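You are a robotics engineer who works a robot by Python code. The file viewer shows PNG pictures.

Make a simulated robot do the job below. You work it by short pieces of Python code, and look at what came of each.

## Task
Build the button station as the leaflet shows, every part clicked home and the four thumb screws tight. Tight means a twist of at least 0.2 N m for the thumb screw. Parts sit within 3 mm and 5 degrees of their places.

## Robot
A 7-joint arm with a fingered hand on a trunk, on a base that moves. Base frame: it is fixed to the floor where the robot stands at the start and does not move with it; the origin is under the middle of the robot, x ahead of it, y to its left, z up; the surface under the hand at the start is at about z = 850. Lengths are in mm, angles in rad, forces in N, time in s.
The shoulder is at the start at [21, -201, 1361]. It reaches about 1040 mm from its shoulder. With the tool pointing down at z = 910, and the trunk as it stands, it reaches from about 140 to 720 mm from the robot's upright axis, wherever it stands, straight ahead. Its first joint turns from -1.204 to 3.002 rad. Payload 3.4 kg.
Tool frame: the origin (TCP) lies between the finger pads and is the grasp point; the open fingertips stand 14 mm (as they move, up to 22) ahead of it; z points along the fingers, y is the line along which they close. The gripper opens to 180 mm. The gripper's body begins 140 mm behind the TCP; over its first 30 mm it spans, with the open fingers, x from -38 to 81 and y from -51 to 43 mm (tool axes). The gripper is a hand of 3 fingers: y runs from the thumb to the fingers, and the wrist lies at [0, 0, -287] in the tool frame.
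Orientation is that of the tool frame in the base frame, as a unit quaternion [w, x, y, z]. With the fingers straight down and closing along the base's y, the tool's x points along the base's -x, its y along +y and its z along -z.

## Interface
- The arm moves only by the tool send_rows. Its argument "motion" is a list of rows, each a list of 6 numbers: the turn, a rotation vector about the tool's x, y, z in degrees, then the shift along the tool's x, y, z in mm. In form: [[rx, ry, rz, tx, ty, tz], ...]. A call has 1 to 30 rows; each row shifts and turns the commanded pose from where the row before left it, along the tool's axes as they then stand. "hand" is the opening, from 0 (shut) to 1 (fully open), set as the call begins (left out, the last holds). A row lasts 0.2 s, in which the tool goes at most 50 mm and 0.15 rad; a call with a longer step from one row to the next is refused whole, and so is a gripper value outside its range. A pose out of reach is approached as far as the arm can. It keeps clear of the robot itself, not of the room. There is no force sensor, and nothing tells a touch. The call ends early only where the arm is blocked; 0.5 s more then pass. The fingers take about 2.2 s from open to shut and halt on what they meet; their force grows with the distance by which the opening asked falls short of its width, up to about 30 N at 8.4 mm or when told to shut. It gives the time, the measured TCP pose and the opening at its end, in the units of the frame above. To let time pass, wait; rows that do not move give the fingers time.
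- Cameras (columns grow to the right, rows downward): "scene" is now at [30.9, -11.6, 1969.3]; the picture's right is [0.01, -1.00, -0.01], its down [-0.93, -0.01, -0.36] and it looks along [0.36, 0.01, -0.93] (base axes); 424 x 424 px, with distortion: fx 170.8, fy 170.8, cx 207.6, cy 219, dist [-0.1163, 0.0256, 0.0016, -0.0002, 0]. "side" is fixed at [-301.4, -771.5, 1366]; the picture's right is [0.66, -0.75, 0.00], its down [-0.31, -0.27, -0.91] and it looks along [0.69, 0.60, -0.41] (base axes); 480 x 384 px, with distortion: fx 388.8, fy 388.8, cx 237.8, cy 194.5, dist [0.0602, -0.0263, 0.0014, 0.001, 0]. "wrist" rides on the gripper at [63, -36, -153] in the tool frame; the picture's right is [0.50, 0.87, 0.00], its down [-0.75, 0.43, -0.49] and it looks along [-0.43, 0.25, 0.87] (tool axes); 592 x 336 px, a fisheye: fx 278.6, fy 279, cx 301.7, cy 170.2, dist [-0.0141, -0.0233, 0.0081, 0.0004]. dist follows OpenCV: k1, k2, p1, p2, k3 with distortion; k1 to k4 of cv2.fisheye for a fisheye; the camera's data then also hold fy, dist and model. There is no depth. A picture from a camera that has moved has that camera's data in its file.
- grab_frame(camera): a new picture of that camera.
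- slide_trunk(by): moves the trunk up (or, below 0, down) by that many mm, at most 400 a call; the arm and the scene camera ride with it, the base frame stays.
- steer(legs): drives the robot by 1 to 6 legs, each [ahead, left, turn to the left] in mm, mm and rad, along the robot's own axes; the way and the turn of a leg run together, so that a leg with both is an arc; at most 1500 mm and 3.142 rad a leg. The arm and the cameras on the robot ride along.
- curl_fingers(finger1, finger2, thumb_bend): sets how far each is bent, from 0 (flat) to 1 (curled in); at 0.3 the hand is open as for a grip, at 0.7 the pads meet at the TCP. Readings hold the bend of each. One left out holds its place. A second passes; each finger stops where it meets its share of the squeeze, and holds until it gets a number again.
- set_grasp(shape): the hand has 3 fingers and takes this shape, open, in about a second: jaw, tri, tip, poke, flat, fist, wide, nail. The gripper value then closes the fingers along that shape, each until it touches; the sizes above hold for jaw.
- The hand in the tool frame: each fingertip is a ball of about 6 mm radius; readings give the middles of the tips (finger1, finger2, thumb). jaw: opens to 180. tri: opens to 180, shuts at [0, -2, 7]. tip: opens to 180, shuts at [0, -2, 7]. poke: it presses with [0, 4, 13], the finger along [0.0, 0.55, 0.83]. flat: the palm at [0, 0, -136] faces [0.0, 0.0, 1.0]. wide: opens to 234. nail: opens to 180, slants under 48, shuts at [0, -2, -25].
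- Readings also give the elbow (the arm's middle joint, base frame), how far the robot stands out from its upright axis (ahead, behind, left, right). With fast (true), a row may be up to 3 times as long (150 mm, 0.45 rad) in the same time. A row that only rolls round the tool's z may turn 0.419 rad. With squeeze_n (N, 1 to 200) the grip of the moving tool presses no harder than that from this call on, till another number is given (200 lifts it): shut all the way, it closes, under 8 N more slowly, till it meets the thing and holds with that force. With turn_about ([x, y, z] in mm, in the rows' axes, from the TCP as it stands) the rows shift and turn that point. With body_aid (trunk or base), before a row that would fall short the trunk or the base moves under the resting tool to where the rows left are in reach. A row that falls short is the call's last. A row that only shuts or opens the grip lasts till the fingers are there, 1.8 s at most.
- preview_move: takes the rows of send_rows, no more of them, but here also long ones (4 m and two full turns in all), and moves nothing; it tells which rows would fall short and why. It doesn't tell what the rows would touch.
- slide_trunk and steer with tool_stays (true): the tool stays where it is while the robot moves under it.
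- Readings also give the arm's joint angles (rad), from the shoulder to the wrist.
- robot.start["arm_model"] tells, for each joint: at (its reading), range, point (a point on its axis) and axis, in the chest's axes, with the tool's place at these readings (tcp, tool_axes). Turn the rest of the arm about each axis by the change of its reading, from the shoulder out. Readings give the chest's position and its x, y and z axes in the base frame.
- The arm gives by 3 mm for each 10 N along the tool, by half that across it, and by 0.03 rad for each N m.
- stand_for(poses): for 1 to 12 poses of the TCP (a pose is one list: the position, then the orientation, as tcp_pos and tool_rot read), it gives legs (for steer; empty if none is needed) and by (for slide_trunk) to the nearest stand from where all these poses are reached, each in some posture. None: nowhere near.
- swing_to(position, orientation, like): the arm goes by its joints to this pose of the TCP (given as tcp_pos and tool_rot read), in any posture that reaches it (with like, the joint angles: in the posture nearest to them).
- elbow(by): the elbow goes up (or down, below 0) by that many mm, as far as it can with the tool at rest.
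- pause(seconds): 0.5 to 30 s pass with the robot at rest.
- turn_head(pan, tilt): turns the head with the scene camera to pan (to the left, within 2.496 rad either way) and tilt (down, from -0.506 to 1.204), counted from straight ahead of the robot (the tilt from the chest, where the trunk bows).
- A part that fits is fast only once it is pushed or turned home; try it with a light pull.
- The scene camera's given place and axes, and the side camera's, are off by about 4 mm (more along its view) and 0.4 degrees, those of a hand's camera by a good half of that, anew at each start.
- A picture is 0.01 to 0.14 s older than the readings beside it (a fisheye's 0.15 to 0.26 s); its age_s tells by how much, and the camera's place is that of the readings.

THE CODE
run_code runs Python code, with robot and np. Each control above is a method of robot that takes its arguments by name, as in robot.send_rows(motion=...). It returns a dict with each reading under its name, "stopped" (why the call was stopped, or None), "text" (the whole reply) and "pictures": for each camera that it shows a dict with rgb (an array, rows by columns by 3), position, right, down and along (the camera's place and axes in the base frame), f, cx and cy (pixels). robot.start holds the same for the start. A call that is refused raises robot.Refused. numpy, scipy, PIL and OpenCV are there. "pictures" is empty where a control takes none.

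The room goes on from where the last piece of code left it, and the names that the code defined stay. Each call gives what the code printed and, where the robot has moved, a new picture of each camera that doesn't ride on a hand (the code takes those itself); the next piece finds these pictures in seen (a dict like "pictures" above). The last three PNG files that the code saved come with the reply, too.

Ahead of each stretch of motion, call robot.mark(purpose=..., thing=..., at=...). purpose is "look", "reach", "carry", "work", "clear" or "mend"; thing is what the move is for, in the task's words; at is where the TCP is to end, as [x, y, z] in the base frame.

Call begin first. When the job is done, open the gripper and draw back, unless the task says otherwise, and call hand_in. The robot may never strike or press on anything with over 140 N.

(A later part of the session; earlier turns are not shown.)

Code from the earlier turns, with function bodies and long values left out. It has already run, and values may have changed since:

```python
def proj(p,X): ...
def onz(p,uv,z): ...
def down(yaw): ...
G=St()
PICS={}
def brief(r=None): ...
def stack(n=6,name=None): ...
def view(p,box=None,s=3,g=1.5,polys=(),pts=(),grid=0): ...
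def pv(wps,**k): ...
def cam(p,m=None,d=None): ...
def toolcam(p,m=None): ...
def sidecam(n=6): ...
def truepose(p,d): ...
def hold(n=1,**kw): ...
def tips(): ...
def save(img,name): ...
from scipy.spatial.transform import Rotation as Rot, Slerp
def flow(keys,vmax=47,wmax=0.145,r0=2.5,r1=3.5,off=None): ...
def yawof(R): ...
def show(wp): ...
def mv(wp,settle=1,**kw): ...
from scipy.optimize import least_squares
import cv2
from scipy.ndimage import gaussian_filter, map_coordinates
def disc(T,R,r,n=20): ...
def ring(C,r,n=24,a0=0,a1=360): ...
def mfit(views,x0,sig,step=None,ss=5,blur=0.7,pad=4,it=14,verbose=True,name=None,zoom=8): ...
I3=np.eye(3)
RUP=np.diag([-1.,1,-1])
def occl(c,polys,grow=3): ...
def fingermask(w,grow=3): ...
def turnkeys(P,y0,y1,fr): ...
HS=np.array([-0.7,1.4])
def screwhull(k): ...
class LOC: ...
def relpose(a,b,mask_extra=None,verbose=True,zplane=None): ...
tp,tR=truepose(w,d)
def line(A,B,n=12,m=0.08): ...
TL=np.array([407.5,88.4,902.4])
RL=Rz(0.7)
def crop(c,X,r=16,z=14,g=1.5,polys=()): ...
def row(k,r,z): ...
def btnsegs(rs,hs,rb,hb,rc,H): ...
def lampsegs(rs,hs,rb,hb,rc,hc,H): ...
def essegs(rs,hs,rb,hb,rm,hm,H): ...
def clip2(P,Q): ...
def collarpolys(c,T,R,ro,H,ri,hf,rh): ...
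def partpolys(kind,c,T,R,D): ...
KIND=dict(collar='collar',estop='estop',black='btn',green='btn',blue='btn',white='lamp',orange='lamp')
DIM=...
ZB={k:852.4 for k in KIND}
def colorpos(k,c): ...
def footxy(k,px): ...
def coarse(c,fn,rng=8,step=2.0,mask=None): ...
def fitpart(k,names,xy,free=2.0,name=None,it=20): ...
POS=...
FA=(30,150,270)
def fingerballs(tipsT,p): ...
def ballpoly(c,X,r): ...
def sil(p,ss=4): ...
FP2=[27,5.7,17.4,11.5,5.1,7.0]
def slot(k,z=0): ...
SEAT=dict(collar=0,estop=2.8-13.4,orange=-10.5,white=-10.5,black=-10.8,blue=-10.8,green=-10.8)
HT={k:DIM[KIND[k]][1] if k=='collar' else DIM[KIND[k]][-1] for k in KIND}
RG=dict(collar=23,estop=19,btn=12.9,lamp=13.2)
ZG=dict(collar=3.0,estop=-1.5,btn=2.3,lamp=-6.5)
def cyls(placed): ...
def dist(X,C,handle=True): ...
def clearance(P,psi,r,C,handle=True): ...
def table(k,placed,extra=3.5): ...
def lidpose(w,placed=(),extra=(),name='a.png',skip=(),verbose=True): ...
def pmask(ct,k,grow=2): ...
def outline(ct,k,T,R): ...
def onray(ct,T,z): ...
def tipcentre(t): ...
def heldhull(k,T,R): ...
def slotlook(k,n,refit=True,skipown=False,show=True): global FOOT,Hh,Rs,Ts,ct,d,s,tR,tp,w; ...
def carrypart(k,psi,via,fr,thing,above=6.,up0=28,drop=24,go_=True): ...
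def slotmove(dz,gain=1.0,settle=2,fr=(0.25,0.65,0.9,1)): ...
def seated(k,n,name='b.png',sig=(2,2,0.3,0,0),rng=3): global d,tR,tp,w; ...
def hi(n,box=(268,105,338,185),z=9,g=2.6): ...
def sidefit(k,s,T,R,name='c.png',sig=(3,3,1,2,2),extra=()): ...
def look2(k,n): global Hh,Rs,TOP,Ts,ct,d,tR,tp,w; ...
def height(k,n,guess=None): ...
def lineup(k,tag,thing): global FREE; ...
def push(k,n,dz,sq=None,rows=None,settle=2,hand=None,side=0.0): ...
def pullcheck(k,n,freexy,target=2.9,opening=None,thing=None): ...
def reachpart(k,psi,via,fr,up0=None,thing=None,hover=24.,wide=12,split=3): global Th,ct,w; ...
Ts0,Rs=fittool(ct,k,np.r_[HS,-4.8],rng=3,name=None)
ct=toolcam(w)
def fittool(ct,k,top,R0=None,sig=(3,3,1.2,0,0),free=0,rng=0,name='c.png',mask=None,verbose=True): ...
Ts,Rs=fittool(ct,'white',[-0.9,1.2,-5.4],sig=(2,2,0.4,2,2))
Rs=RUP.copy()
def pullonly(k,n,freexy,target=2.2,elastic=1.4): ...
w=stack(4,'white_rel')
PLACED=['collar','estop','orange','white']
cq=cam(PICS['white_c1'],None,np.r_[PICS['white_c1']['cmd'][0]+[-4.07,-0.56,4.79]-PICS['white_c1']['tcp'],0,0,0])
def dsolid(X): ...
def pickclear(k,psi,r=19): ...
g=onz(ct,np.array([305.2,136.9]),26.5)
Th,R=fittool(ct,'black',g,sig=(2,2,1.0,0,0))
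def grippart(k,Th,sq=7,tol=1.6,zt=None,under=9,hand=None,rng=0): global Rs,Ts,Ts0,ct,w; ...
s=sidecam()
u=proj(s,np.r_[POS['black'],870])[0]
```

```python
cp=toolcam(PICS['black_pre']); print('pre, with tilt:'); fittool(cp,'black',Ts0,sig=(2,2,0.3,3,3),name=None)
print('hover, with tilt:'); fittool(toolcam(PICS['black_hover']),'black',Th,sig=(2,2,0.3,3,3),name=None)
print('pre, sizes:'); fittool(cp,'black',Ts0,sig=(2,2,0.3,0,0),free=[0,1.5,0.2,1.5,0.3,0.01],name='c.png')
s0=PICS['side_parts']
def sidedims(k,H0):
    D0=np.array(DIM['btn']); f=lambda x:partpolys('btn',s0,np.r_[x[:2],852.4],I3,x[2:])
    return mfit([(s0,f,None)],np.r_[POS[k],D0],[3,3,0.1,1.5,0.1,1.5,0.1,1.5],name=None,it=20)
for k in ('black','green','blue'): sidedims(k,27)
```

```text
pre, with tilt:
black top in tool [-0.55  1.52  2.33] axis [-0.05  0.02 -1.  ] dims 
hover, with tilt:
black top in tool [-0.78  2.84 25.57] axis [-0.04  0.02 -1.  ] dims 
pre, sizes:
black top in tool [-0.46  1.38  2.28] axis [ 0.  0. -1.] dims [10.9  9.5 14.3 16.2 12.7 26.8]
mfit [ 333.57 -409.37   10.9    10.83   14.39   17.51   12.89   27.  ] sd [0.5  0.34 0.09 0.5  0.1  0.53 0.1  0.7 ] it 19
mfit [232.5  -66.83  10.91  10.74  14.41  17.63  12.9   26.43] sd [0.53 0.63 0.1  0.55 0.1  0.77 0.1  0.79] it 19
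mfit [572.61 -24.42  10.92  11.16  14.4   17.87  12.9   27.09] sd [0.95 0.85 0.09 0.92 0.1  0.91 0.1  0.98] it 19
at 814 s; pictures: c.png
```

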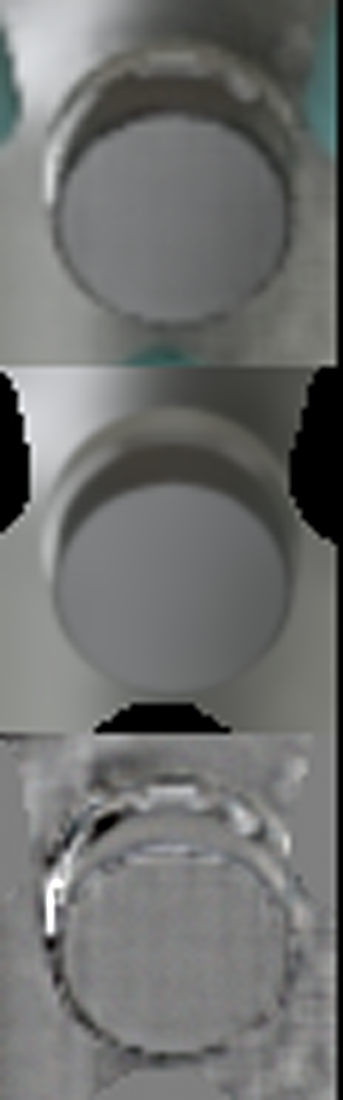

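```python
DIM['btn']=[10.9,10.6,14.3,17.2,12.7,27.8]
for k in ('black','blue','green'): HT[k]=27.8; SEAT[k]=-10.6
Ts,Rs=fittool(toolcam(PICS['black_grip']),'black',Ts,sig=(2,2,0.3,2,2),name=None)
OFF=np.array([-4.2,0.3,5.0])
carrypart('black',-100,[np.array([343,-130,972.]),np.array([351,50,981.])],(0,0,0.5,0.95,1,1),'black button',above=5,up0=32,drop=36,go_=False)
```

```text
black top in tool [-0.56  1.76  1.68] axis [-0.01  0.01 -1.  ] dims 
18 every row is in reach
fingertips at the last pose, as now bent (base frame): [[361.0, 138.0, 928.0], [356.0, 108.0, 928.0], [334.0, 127.0, 928.0]]
clearance [120, 83, 50, 25, 20, 19, 33, 21, 15, 13]
[ 336. -410.  884.] -118.0 0.0
[ 336. -410.  903.] -118.0 0.0
[ 336. -390.  925.] -117.4 0.0
[ 337. -349.  938.] -116.2 0.0
[ 338. -305.  947.] -114.8 0.0
[ 339. -261.  955.] -113.5 0.0
[ 340. -217.  962.] -112.0 0.0
[ 342. -173.  968.] -110.5 0.0
[ 343. -128.  972.] -108.9 0.0
[345. -84. 975.] -106.9 0.0
[347. -39. 978.] -104.6 0.0
[349.   6. 980.] -102.4 0.0
[351.  51. 981.] -100.9 0.0
[352.  91. 978.] -100.3 0.0
[352. 121. 971.] -100.0 0.0
[352. 124. 950.] -100.0 0.0
[352. 124. 936.] -100.0 0.0
[352. 124. 932.] -100.0 0.0
at 814 s; pictures: scene, side
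```

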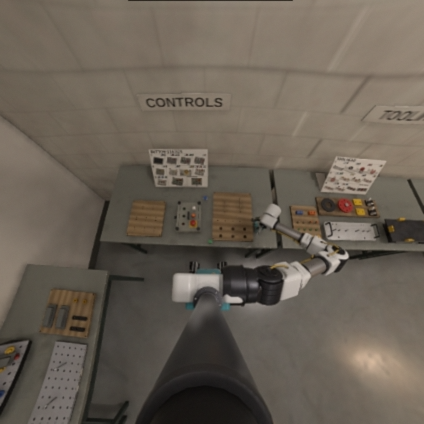

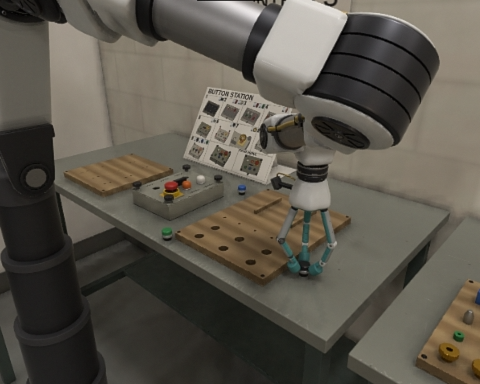

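```python
carrypart('black',-100,[np.array([343,-130,972.]),np.array([351,50,981.])],(0,0,0.5,0.95,1,1),'black button',above=5,up0=32,drop=36)
```

```text
18 every row is in reach
fingertips at the last pose, as now bent (base frame): [[361.0, 138.0, 928.0], [356.0, 108.0, 928.0], [334.0, 127.0, 928.0]]
clearance [120, 83, 50, 25, 20, 19, 33, 21, 15, 13]
t 818.4 stop None tcp [349.  124.  935.7] err [-3.04  0.11  3.82] rot err deg [ 0.16 -0.01  0.02] w 22.8 q [ 0.99  0.04 -1.54  1.72  1.   -1.65  1.82]
t 818.4 w 22.8 tips [[15.7, 8.9, 6.9], [-13.9, 8.9, 7.0], [0.4, -15.5, 7.0]]
black top in tool [-0.17  2.1   1.57] axis [-0.01  0.01 -1.  ] dims 
lidloc good 30 of 72 tries 7
POOR FIT
black_c1 pic-cmd [-5.25 -0.39  6.77] hole in tool [ 0.38  2.38 36.25] foot [ 0.1   1.92 29.37] foot above lid 6.89 xy err [0.28 0.46]
at 818 s; pictures: scene, side, a.png, b.png
```

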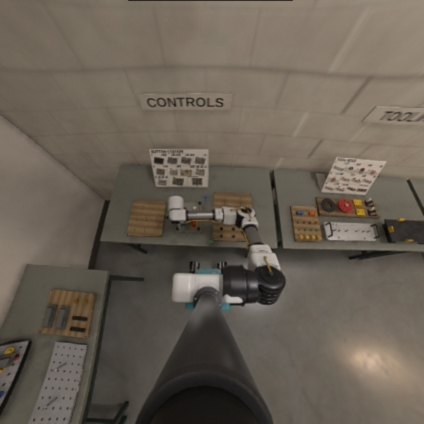

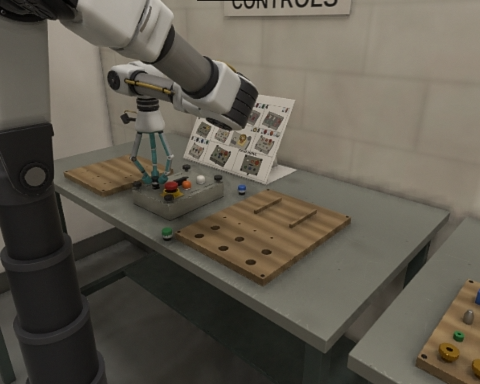

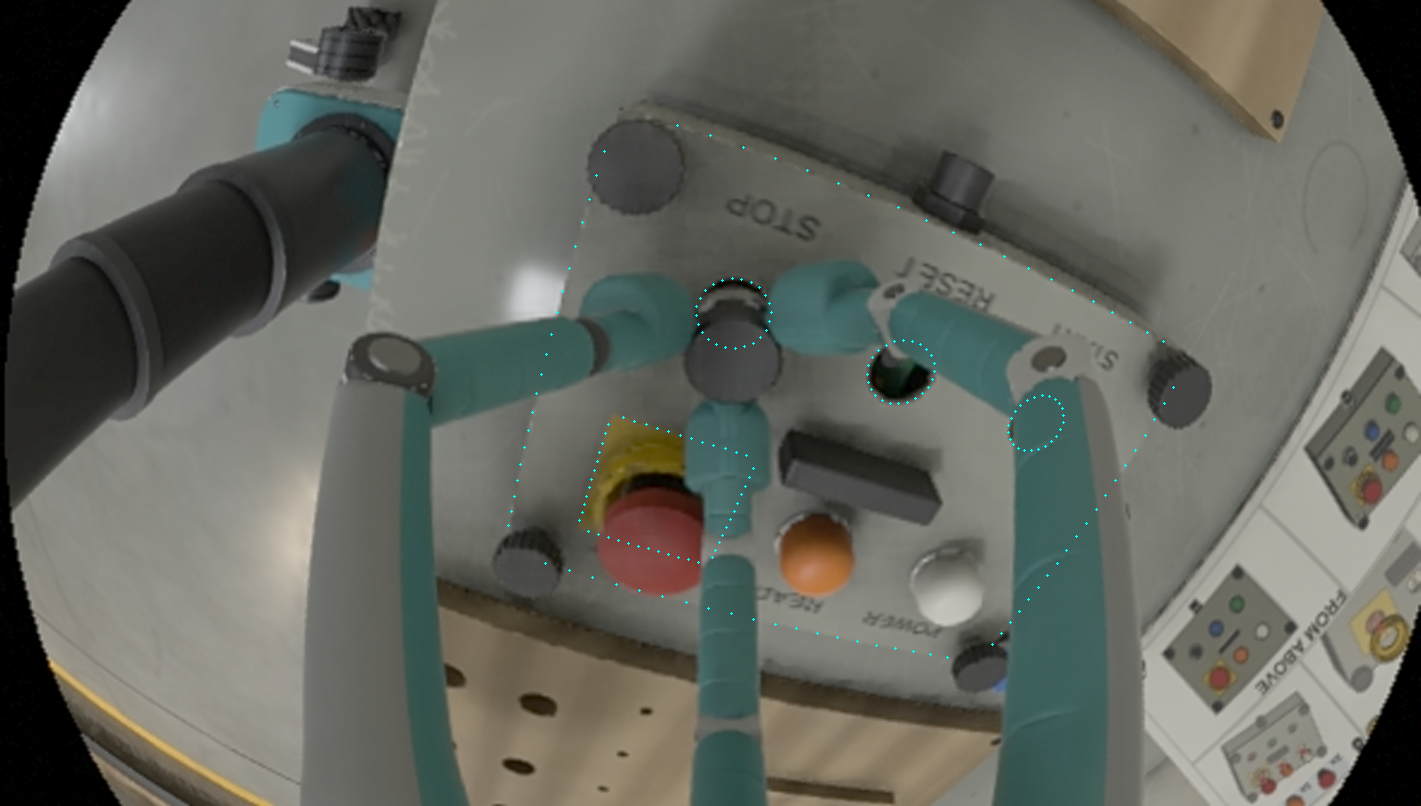

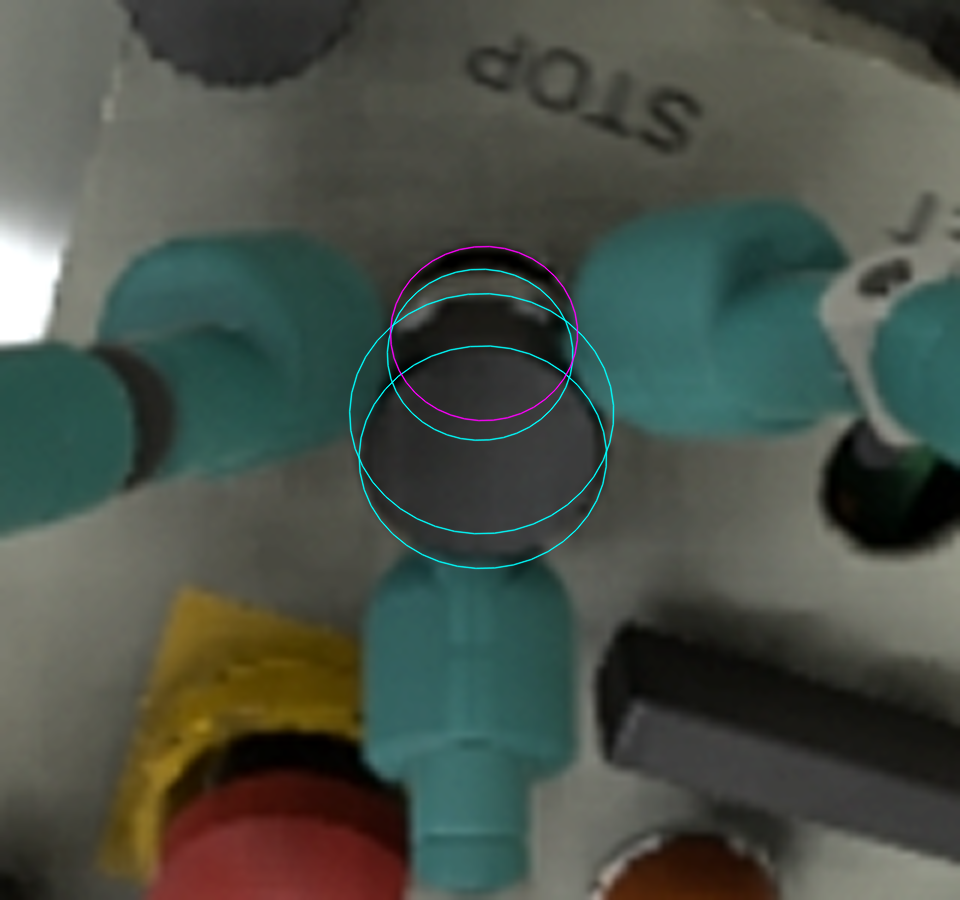

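```python
RES=0.4; UU,VV=np.meshgrid(np.arange(-108,108,RES),np.arange(-83,83,RES)); GRID=np.c_[UU.ravel(),VV.ravel(),0*UU.ravel()]
def occluders(c,placed,held=None):
    H=np.array([TL+RL@np.array([i*28.5,j*6,z]) for i in(-1,1) for j in(-1,1) for z in(0,21)])
    L=[H]+[screwhull(j) for j in 'ABCD']+[np.vstack([disc(slot(k,z),I3,(23.5 if k=='collar' else 19.5 if k=='estop' else 15)) for z in (0,SEAT[k]+HT[k])]) for k in placed]
    return occl(c,L+([held] if held is not None else []),2)
def hp(c,m):
    L=np.log(c['rgb'].astype(float).mean(-1)+6); W=(~m).astype(float)
    return (L-gaussian_filter(L*W,5)/(gaussian_filter(W,5)+1e-6))
def allmask(w,c,d,placed):
    tp_,tR_=truepose(w,d); held=tp_+np.vstack([disc(np.array([0,1,z]),I3,r) for z,r in((-8,15),(18,16),(30,12))])@tR_.T
    yy,xx=np.mgrid[:336,:592]; return fingermask(w)|occluders(c,placed,held)|(np.hypot(xx-302,yy-170)>282)
acc=np.zeros(UU.shape); wt=np.zeros(UU.shape); sv=(LOC.off.copy(),LOC.rot.copy())
for n,pl in (('B2',[]),('collar_c3',['collar']),('collar_rel',['collar']),('estop_c2',['collar','estop']),('estop_e5',['collar','estop']),('estop_e1',['collar','estop']),('orange_c1',['collar','estop','orange']),('white_c1',['collar','estop','orange','white'])):
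    w_=PICS[n]; LOC.off=np.array([-4.5,-0.3,5.]); LOC.rot=np.array([0.1,0.1,0.4]); d_=lidpose(w_,pl,name=None); c_=cam(w_,None,d_); m=allmask(w_,c_,d_,pl); Hp=hp(c_,m)
    X=TL+GRID@RL.T; uv=proj(c_,X); ok=(uv[:,0]>2)&(uv[:,0]<589)&(uv[:,1]>2)&(uv[:,1]<333); dd=np.linalg.norm(X-c_['position'],axis=1)
    v=map_coordinates(Hp,[uv[:,1],uv[:,0]],order=3,mode='nearest'); g=map_coordinates(cv2.erode((~m).astype(np.uint8),np.ones((3,3))).astype(float),[uv[:,1],uv[:,0]],order=0,mode='nearest')*ok*(180/dd)**8
    acc+=(v*g).reshape(UU.shape); wt+=g.reshape(UU.shape)
LOC.off,LOC.rot=sv
TPL=acc/(wt+1e-9); save(np.clip(cv2.resize(170+200*TPL*(wt>0)-100*(wt==0),None,fx=2.6,fy=2.6),0,255)[::-1],'a.png')
```

```text
lidloc good 125 of 143 tries 1
lidloc good 87 of 147 tries 7
lidloc good 94 of 150 tries 7
lidloc good 96 of 155 tries 7
lidloc good 88 of 143 tries 7
lidloc good 104 of 157 tries 7
lidloc good 86 of 128 tries 7
lidloc good 56 of 81 tries 1
at 818 s; pictures: a.png
```

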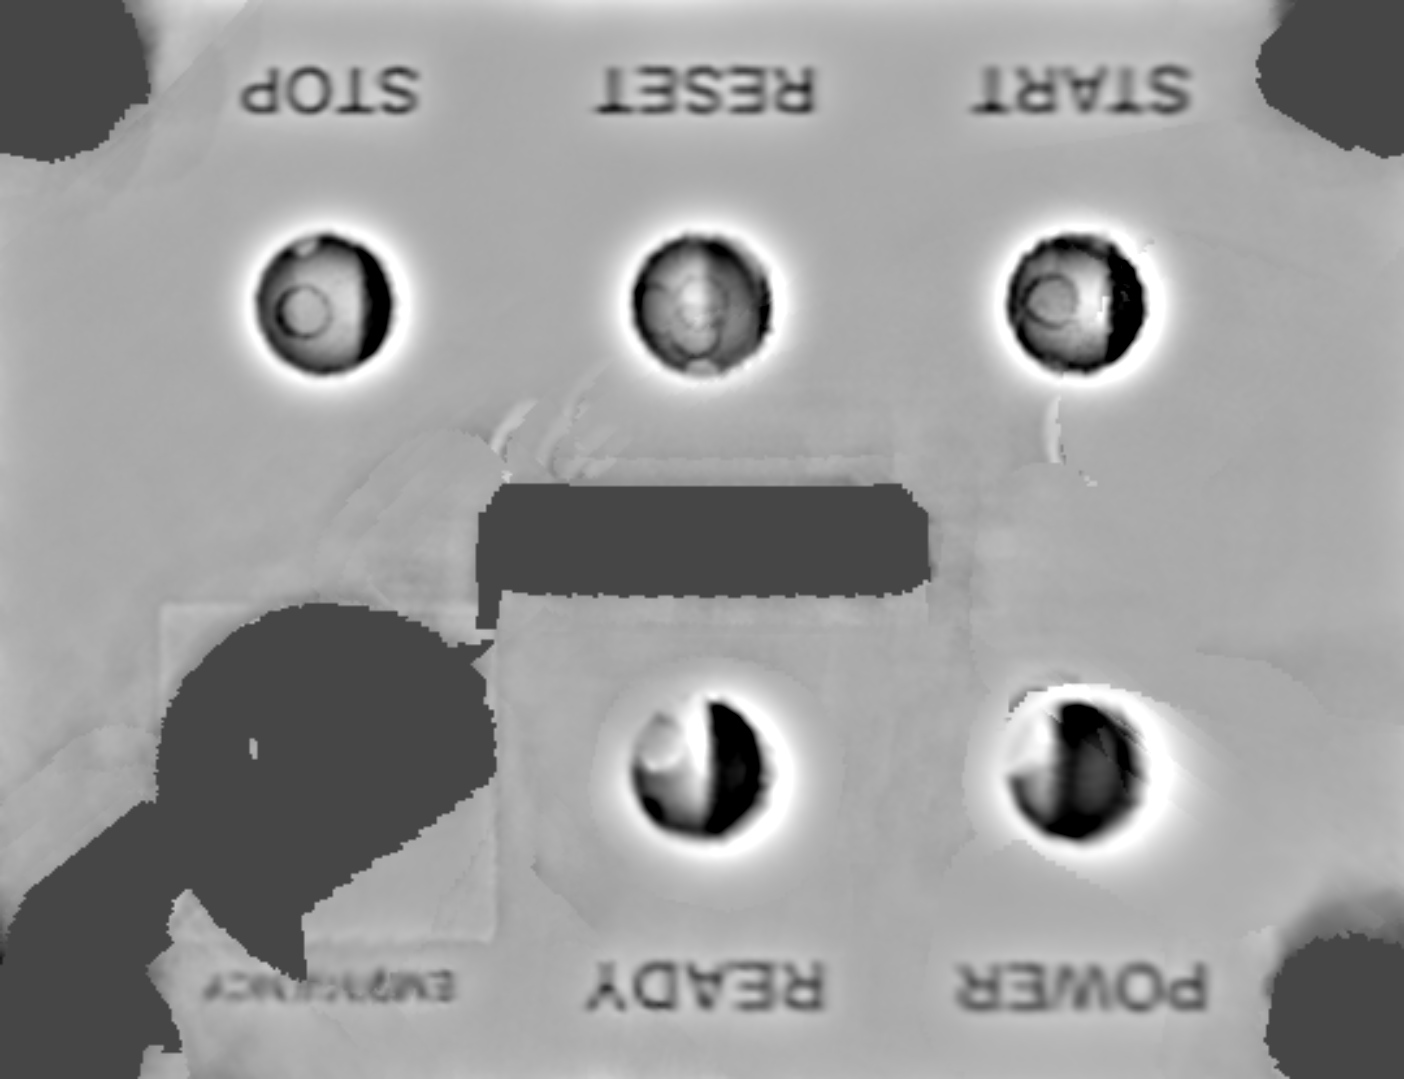

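```python
TS=gaussian_filter(TPL,0.6)
selT=((np.abs(np.abs(VV)-68.5)<7)&(np.abs(UU)<80)&(wt>0)); selT[1::2]=False; selT[:,1::2]=False
XT=GRID[selT.ravel()]; VT=TS[selT]
def lidtext(w,d,placed,verbose=True):
    d=np.array(d,float); rprior=Rot.from_matrix(w['cmd'][1]@w['R'].T).as_rotvec(degrees=True)+[0.15,0.25,0.5]
    c=cam(w,None,d); m=allmask(w,c,d,placed); Hp=hp(c,m); X=TL+XT@RL.T; uv=proj(c,X)
    ok=(uv[:,0]>6)&(uv[:,0]<585)&(uv[:,1]>5)&(uv[:,1]<330); me=cv2.dilate(m.astype(np.uint8),np.ones((3,3)))>0; ok[ok]&=~me[np.round(uv[ok,1]).astype(int),np.round(uv[ok,0]).astype(int)]
    X,V=X[ok],VT[ok]; rings=[ring(slot(k),11.2,24) for k in('black','blue','green') if k not in placed]
    for sm in (1.5,0.8,0.01):
        Hs=gaussian_filter(Hp,sm); Vs=gaussian_filter(TPL,max(0.6,sm*1.8))[selT][ok]
        def f(x):
            uv=proj(cam(w,None,x[:6]),X); return np.r_[(map_coordinates(Hs,[uv[:,1],uv[:,0]],order=1,mode='nearest')-x[6]*Vs)/0.12,(x[3:5]-rprior[:2])/0.25,(x[5]-rprior[2])/0.8,(x[:3]-d[:3])/3,(x[6]-1)/0.3]
        s_=least_squares(f,np.r_[d,1],loss='soft_l1',diff_step=None,x_scale=[1,1,1,.3,.3,.3,.1]); d=s_.x[:6]
    uv=proj(cam(w,None,d),X); cc=np.corrcoef(map_coordinates(Hp,[uv[:,1],uv[:,0]],order=1),V)[0,1]
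    if verbose: print('text fit n',len(X),'corr',cc.round(2))
    return d
for n,pl,k in (('collar_c1',['collar'],'collar'),('estop_c1',['collar','estop'],'estop'),('orange_c2',['collar','estop','orange'],'orange'),('white_c2',['collar','estop','orange','white'],'white'),('black_c1',PLACED+['black'],'black')):
    w_=PICS[n]; LOC.off=np.array([-4.5,-0.3,5.]); LOC.rot=np.array([0.1,0.1,0.4]); d_=lidpose(w_,[j for j in pl if j!=k],extra=[heldhull('black',np.r_[HS,0],RUP)],name=None,verbose=False); d2=lidtext(w_,d_,pl)
    print(n,*[(truepose(w_,x)[1].T@(slot(k)-truepose(w_,x)[0])).round(2) for x in (d_,d2)],'rot',d_[3:].round(2),d2[3:].round(2))
LOC.off=np.array([-4.8,-0.3,5.5])
```

```text
text fit n 5872 corr 0.97
collar_c1 [-3.04  0.76 23.97] [-3.11  0.93 24.2 ] rot [0.05 0.03 0.49] [-0.05  0.11  0.51]
text fit n 5536 corr 0.96
estop_c1 [-0.95  2.54 53.25] [-1.23  2.45 52.6 ] rot [0.01 0.32 0.45] [-0.2   0.18  0.46]
text fit n 1921 corr 0.94
orange_c2 [-1.38  0.6  32.1 ] [-1.46  0.45 32.24] rot [0.08 0.14 0.58] [0.31 0.13 0.38]
text fit n 3920 corr 0.97
white_c2 [-1.47  1.04 28.99] [-1.32  1.27 29.34] rot [-0.1   0.25  0.69] [-0.1   0.02  0.56]
text fit n 2656 corr 0.91
black_c1 [ 0.49  2.46 35.99] [ 0.2   2.44 36.23] rot [ 0.14 -0.27  0.63] [-0.19  0.24  0.55]
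at 818 s; pictures: none, as the robot has not moved
```

```python
lidpose_edges=lidpose
def lidpose(w,placed=(),extra=(),name='a.png',skip=(),verbose=True):
    sv=(LOC.off.copy(),LOC.rot.copy())
    d1=lidpose_edges(w,placed,extra,name,skip,False)
    d2=lidtext(w,d1,list(placed),verbose)
    if np.linalg.norm(d2[:3]-d1[:3])>1.8: print('fits differ',d1.round(1),d2.round(1))
    LOC.off=w['tcp']+d2[:3]-w['cmd'][0]; LOC.rot=np.array([0.1,0.1,0.4]); return d2
slotlook('black','black_c1',show=False)
lineup('black','_c','black button')
```

```text
black top in tool [-0.15  2.1   1.47] axis [-0.01  0.01 -1.  ] dims 
text fit n 2672 corr 0.9
black_c1 pic-cmd [-5.02  0.02  6.78] hole in tool [ 0.2   2.44 36.24] foot [ 0.19  1.86 29.27] foot above lid 6.98 xy err [0.01 0.57]
t 819.6 stop None tcp [350.2 123.6 931.6] err [-2.35 -0.21  4.5 ] rot err deg [0.25 0.06 0.02] w 22.5 q [ 0.99  0.04 -1.55  1.71  0.99 -1.64  1.81]
black top in tool [-0.13  1.91  1.46] axis [-0.01 -0.   -1.  ] dims 
text fit n 2568 corr 0.88
black_c2 pic-cmd [-4.6  -0.59  6.09] hole in tool [ 0.63  1.34 30.79] foot [ 0.07  2.   29.26] foot above lid 1.54 xy err [ 0.56 -0.66]
t 820.9 stop None tcp [350.6 125.  924.5] err [-1.68  0.85  4.43] rot err deg [0.25 0.06 0.02] w 21.4 q [ 0.98  0.04 -1.56  1.69  0.98 -1.62  1.81]
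t 820.9 w 21.4 tips [[15.4, 9.4, 7.6], [-13.1, 8.3, 7.1], [-0.2, -14.7, 5.7]]
black_c3 give -0.09 lid in tool [ 0.13  1.94 23.66] top in tool [-0.39  1.71  1.5 ] top above lid: by size 22.16 by ray 22.82 home would be 17.2 tilt 0.4
black_c3 top above lid 23.22 sideways 0.32 lid in tool z 23.66
at 821 s; pictures: scene, side, b.png
```

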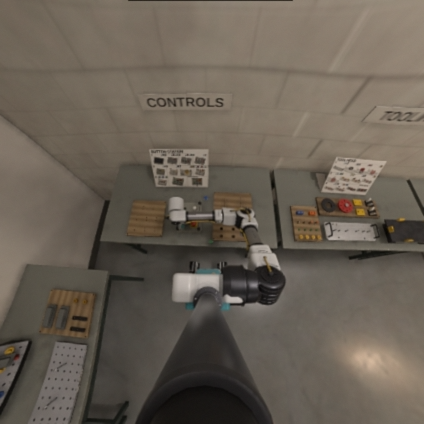

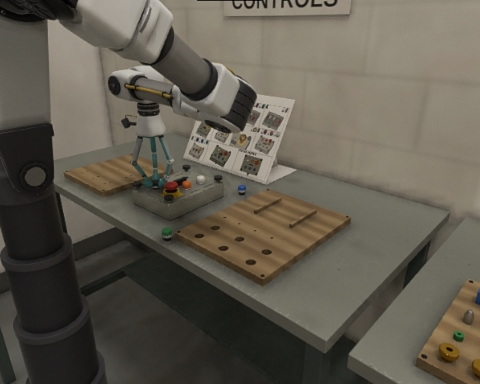

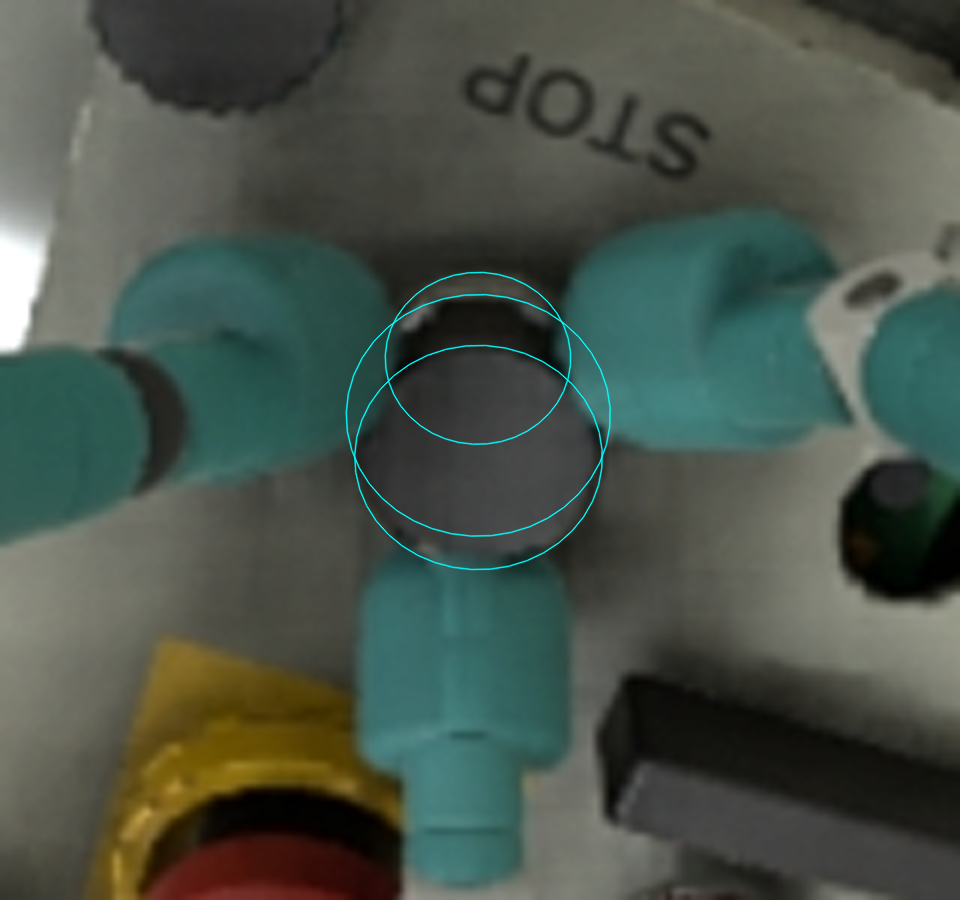

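```python
FREE=5.9; Rs=RUP.copy(); h=push('black','black_c4',11.8,sq=14,side=0.5)
if h<SEAT['black']+HT['black']+1.4 and (tp-G.p)[2]-FREE>2.8: pullonly('black','black',np.array([-4.7,-0.3]),target=3.5,elastic=0.8)
```

```text
t 822.5 stop None tcp [350.4 124.  917.4] err [-2.03 -0.38  9.13] rot err deg [ 0.    0.   -0.14] w 22.4 q [ 0.97  0.03 -1.56  1.67  0.97 -1.62  1.8 ]
t 822.5 w 22.4 tips [[13.6, 7.6, 5.8], [-12.5, 7.1, 5.1], [-0.3, -13.7, 6.1]]
black_c4 give 5.22 lid in tool [-0.14  1.5  16.98] top in tool [-0.67  1.93  0.96] top above lid: by size 16.02 by ray 17.43 home would be 17.2 tilt 0.3
black_c4 top above lid 18.0 sideways -0.07 lid in tool z 16.98
offset now [-4.62 -0.34 11.12] side shift [ 0.05 -0.03  0.  ]
t 823.9 stop None tcp [350.3 124.7 918.7] err [-2.18  0.35  2.02] rot err deg [-0.06  0.25 -0.07] w 22.1 q [ 0.97  0.04 -1.56  1.68  0.98 -1.62  1.8 ]
t 823.9 w 22.1 tips [[14.3, 8.3, 7.4], [-12.8, 8.1, 6.1], [-0.3, -13.7, 6.1]]
black_pull give -2.8 lid in tool [ 0.27  1.63 17.38] top in tool [-0.38  1.93  1.57] top above lid: by size 15.81 by ray 17.31 home would be 17.2 tilt 0.6
black_pull top above lid 17.57 sideways 0.04 lid in tool z 17.35
offset [-4.76 -0.63  3.1 ]
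at 824 s; pictures: scene, side, b.png
```

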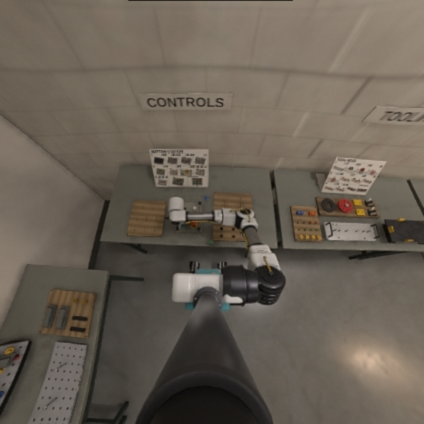

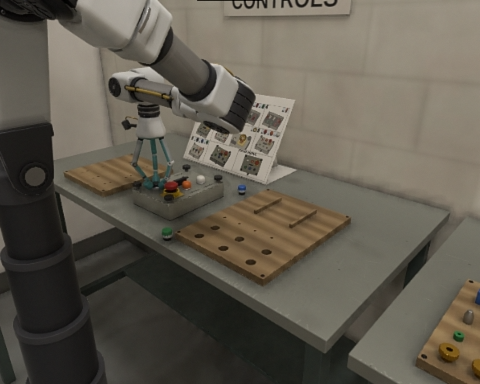

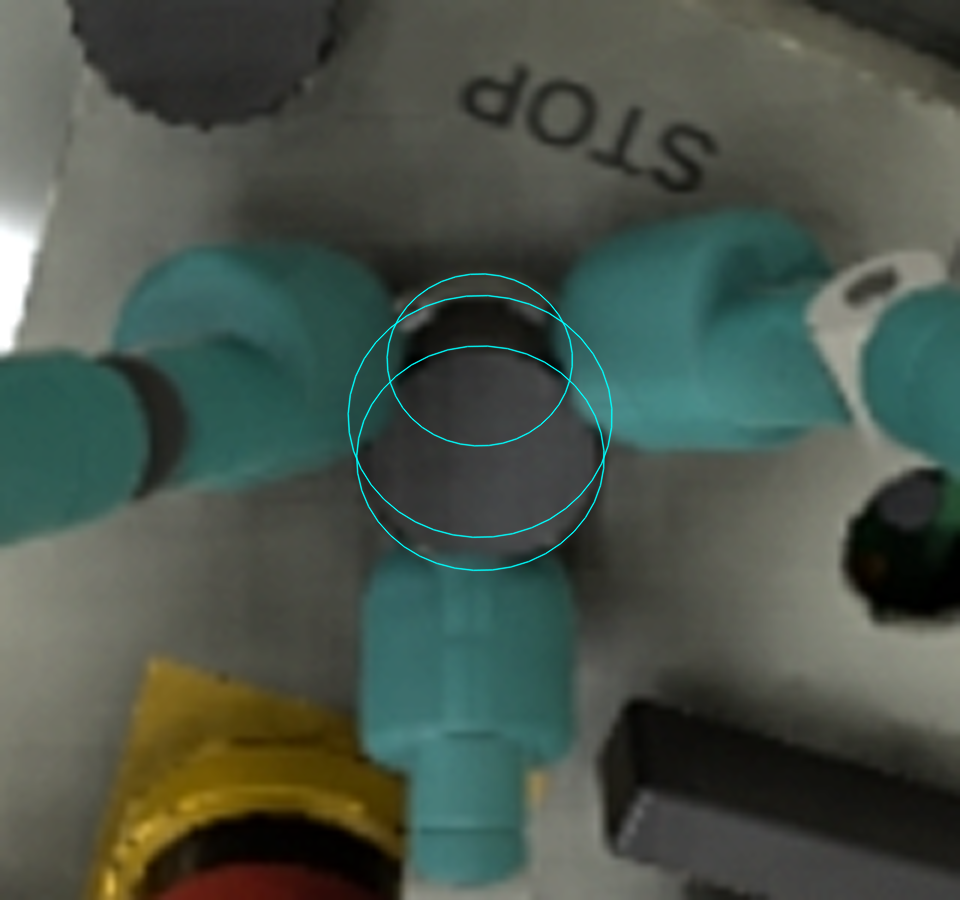

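```python
def letgo(k,thing,opening=36):
    robot.mark(purpose='clear',thing=thing,at=[round(float(a)) for a in slot(k,55)])
    hold(2,hand=opening/180); brief(); w=stack(4,k+'_rel'); height(k,k+'_rel',SEAT[k]+HT[k]); relpose(k+'_pull',k+'_rel')
letgo('black','black button'); PLACED=PLACED+['black']
s=PICS['side_parts']; print(onz(s,np.array([801,549])/3-0.33,852.4),onz(s,np.array([550,472])/3-0.33,852.4))
print(np.round([onz(cq,np.array(p)/2.4,852.4) for p in ((630,675),(1283,543))],1))
```

```text
t 825.3 stop None tcp [348.9 124.8 920.5] err [-3.58  0.45  3.82] rot err deg [-0.13  0.34 -0.07] w 35.8 q [ 0.97  0.04 -1.56  1.68  0.98 -1.62  1.8 ]
black_rel top above lid 17.91 sideways 0.02 lid in tool z 19.04
black_pull -> black_rel lid 74 [-0.71 -0.69  1.41 -0.08  0.1  -0.04] sd yaw 0.018
black_pull -> black_rel fixed 45 [-0.8  -0.8   1.22 -0.04 -0.01 -0.01] sd yaw 0.014
[700.17 -29.23 852.4 ] [693.17 395.08 852.4 ]
[[685.1 -40.6 852.4]
 [690.7 396.  852.4]]
at 825 s; pictures: scene, side
```

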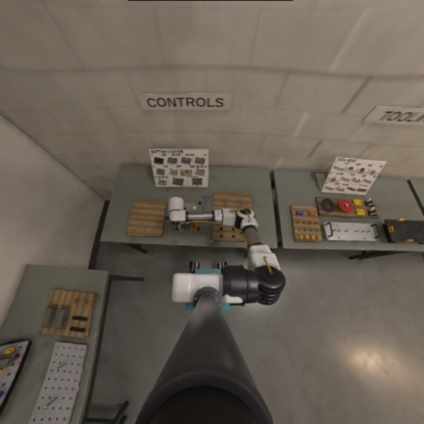

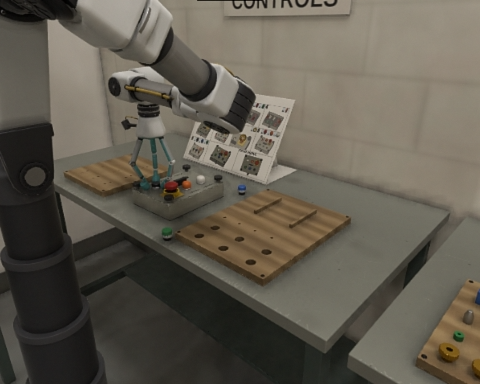

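```python
def handclear(p,R,r):
    T=[(r+6)*np.array([np.cos(np.radians(a)),np.sin(np.radians(a)),0])+[0,0,7] for a in FA]
    return min(dsolid(p+R@X)-rr for F in fingerballs(T,FP2) for X,rr in F)
def reachpart(k,psi,via,fr,up0=None,thing=None,hover=24.,drop=10,rng=6):
    global w,ct,Th
    R1=down(psi); zt=ZG[KIND[k]]+hover; p1=np.r_[POS[k],ZB[k]+HT[k]]-R1@np.r_[HS,zt]-OFF
    y0=yawof(G.R); y0=psi+((y0-psi+180)%360-180)
    P=[G.p]+([G.p+[0,0,up0]] if up0 else [])+via+[p1+[0,0,drop],p1]
    wp=flow(turnkeys(P,y0,psi,fr),vmax=46,wmax=0.147,r0=3,r1=4); t=pv(wp,v=50,w=0.15)
    cl=[round(float(handclear(p+OFF,R,G.r['gripper_width']/2))) for p,R in wp]; print('clearance',cl)
    if 'every row' not in t or min(cl[2:])<9: show(wp); return
    robot.mark(purpose='reach',thing=thing,at=[round(float(a)) for a in p1-[0,0,hover]])
    mv(wp,settle=3); tips()
    w=stack(6,k+'_hover'); ct=toolcam(w); save(view(w,s=2.4),'a.png')
    Th,R=fittool(ct,k,np.r_[HS,zt],rng=rng)
    save(view(ct,(240,75,370,200),s=7,g=1.6,polys=outline(ct,k,Th,R)),'b.png')
OFF=np.array([-4.2,0.6,5.0])
reachpart('blue',-60,[np.array([480,45,958.])],(0,0,0.65,1,1),up0=38,thing='blue button',drop=32)
```

```text
11 every row is in reach
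fingertips at the last pose, as now bent (base frame): [[571.0, -1.0, 897.0], [592.0, -36.0, 896.0], [550.0, -37.0, 897.0]]
clearance [3, 17, 24, 23, 24, 24, 21, 34, 40, 40, 39]
t 828.2 stop None tcp [570.4 -24.  903.3] err [-3.24  1.69  1.9 ] rot err deg [0.21 0.14 0.1 ] w 36.2 q [ 1.16  0.14 -1.54  1.15  1.21 -1.38  0.52]
t 828.2 w 36.2 tips [[21.3, 11.7, 7.3], [-20.9, 11.3, 6.5], [0.8, -23.3, 7.2]]
blue top in tool [-1.82  0.79 25.24] axis [ 0.  0. -1.] dims
at 828 s; pictures: scene, side, a.png, c.png, b.png
```

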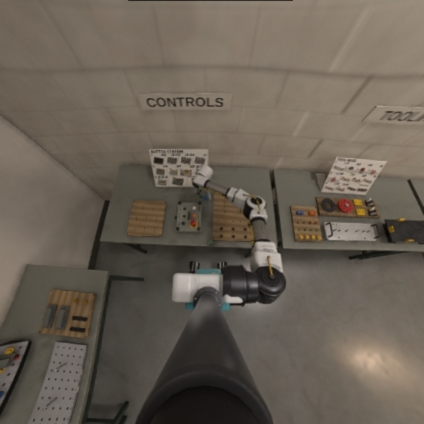

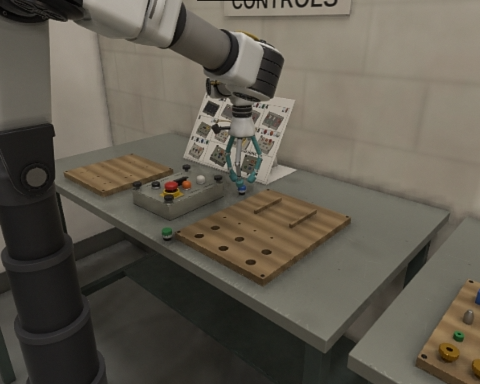

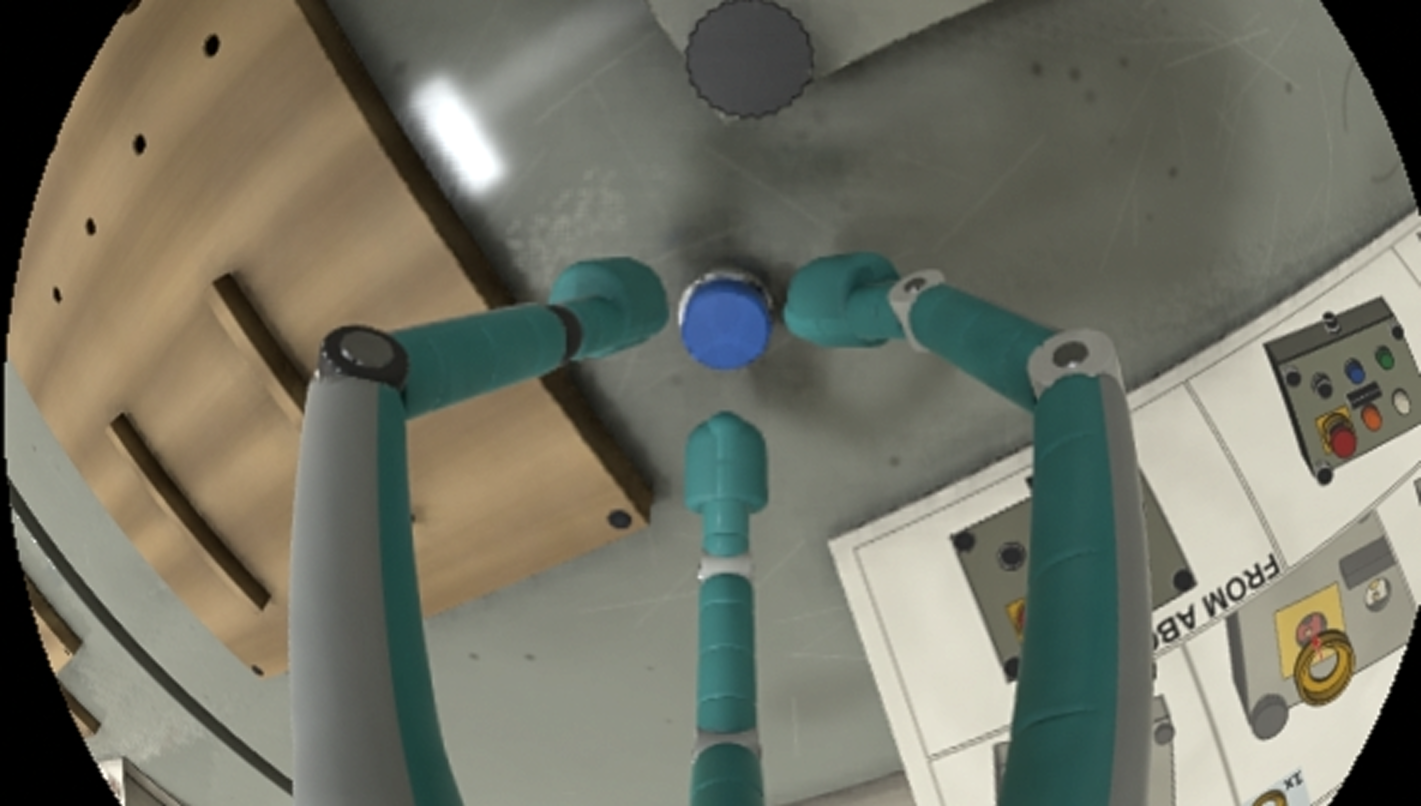

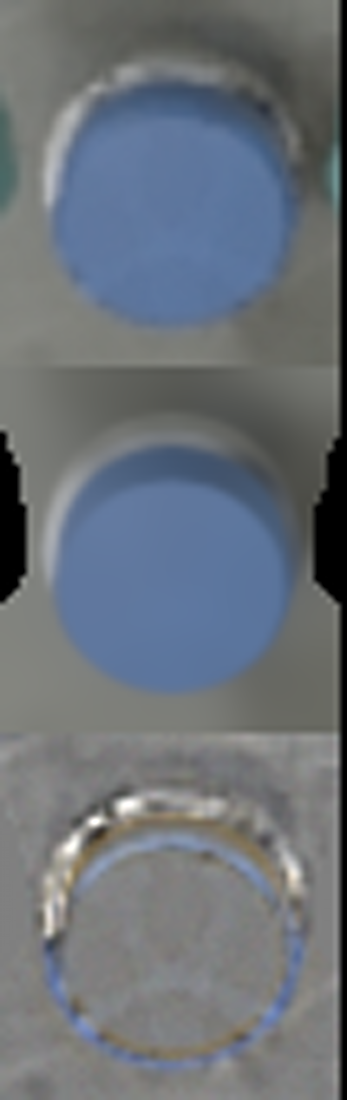

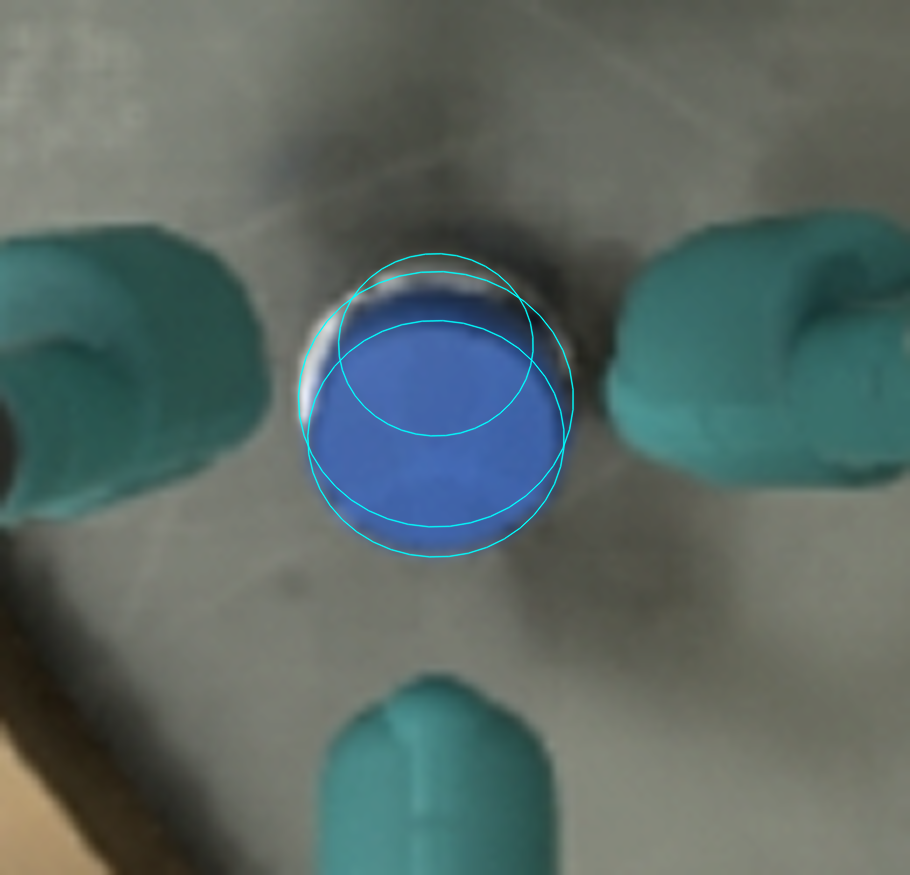

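```python
fittool(ct,'blue',Th,sig=(2,2,0.3,0,0),free=[0,1.5,0.2,1.5,0.3,0.01],name=None)
KIND['black']='btnk'; DIM['btnk']=list(DIM['btn']); RG['btnk']=12.9; ZG['btnk']=2.2
_pp,_out,_cy=partpolys,outline,cyls
KIND['black']='btn'
DIM['btn']=[10.9,10.7,14.35,17.4,12.85,27.0]
for k in ('blue','green'): HT[k]=27.0; SEAT[k]=-10.7
Th,R=fittool(ct,'blue',Th,sig=(2,2,0.6,2,2),name=None)
ok=grippart('blue',onray(ct,Th,25.7),rng=2)
```

```text
blue top in tool [-1.77  0.8  25.2 ] axis [ 0.  0. -1.] dims [10.9 12.1 14.5 17.1 12.7 27.8]
blue top in tool [-1.77  0.55 25.18] axis [ 0.   -0.04 -1.  ] dims 
t 829.9 stop None tcp [571.3 -26.5 880. ] err [-2.32  0.65  2.1 ] rot err deg [0.16 0.04 0.1 ] w 36.2 q [ 1.13  0.12 -1.55  1.09  1.19 -1.34  0.49]
blue top in tool [0.01 1.76 1.61] axis [ 0.  0. -1.] dims 
t 831.2 w 24.3 tips [[15.4, 9.2, 7.2], [-15.1, 8.8, 6.3], [0.2, -16.3, 5.4]]
blue top in tool [-0.82  1.22  0.69] axis [ 0.03 -0.06 -1.  ] dims 
blue_pre -> blue_grip lid 8 [ 0.51  0.27 -0.17 -0.04  0.01  0.07] sd yaw 0.101
blue_pre -> blue_grip fixed 58 [ 0.35  0.15 -0.31  0.   -0.   -0.03] sd yaw 0.007
at 831 s; pictures: scene, side, c.png, a.png
```

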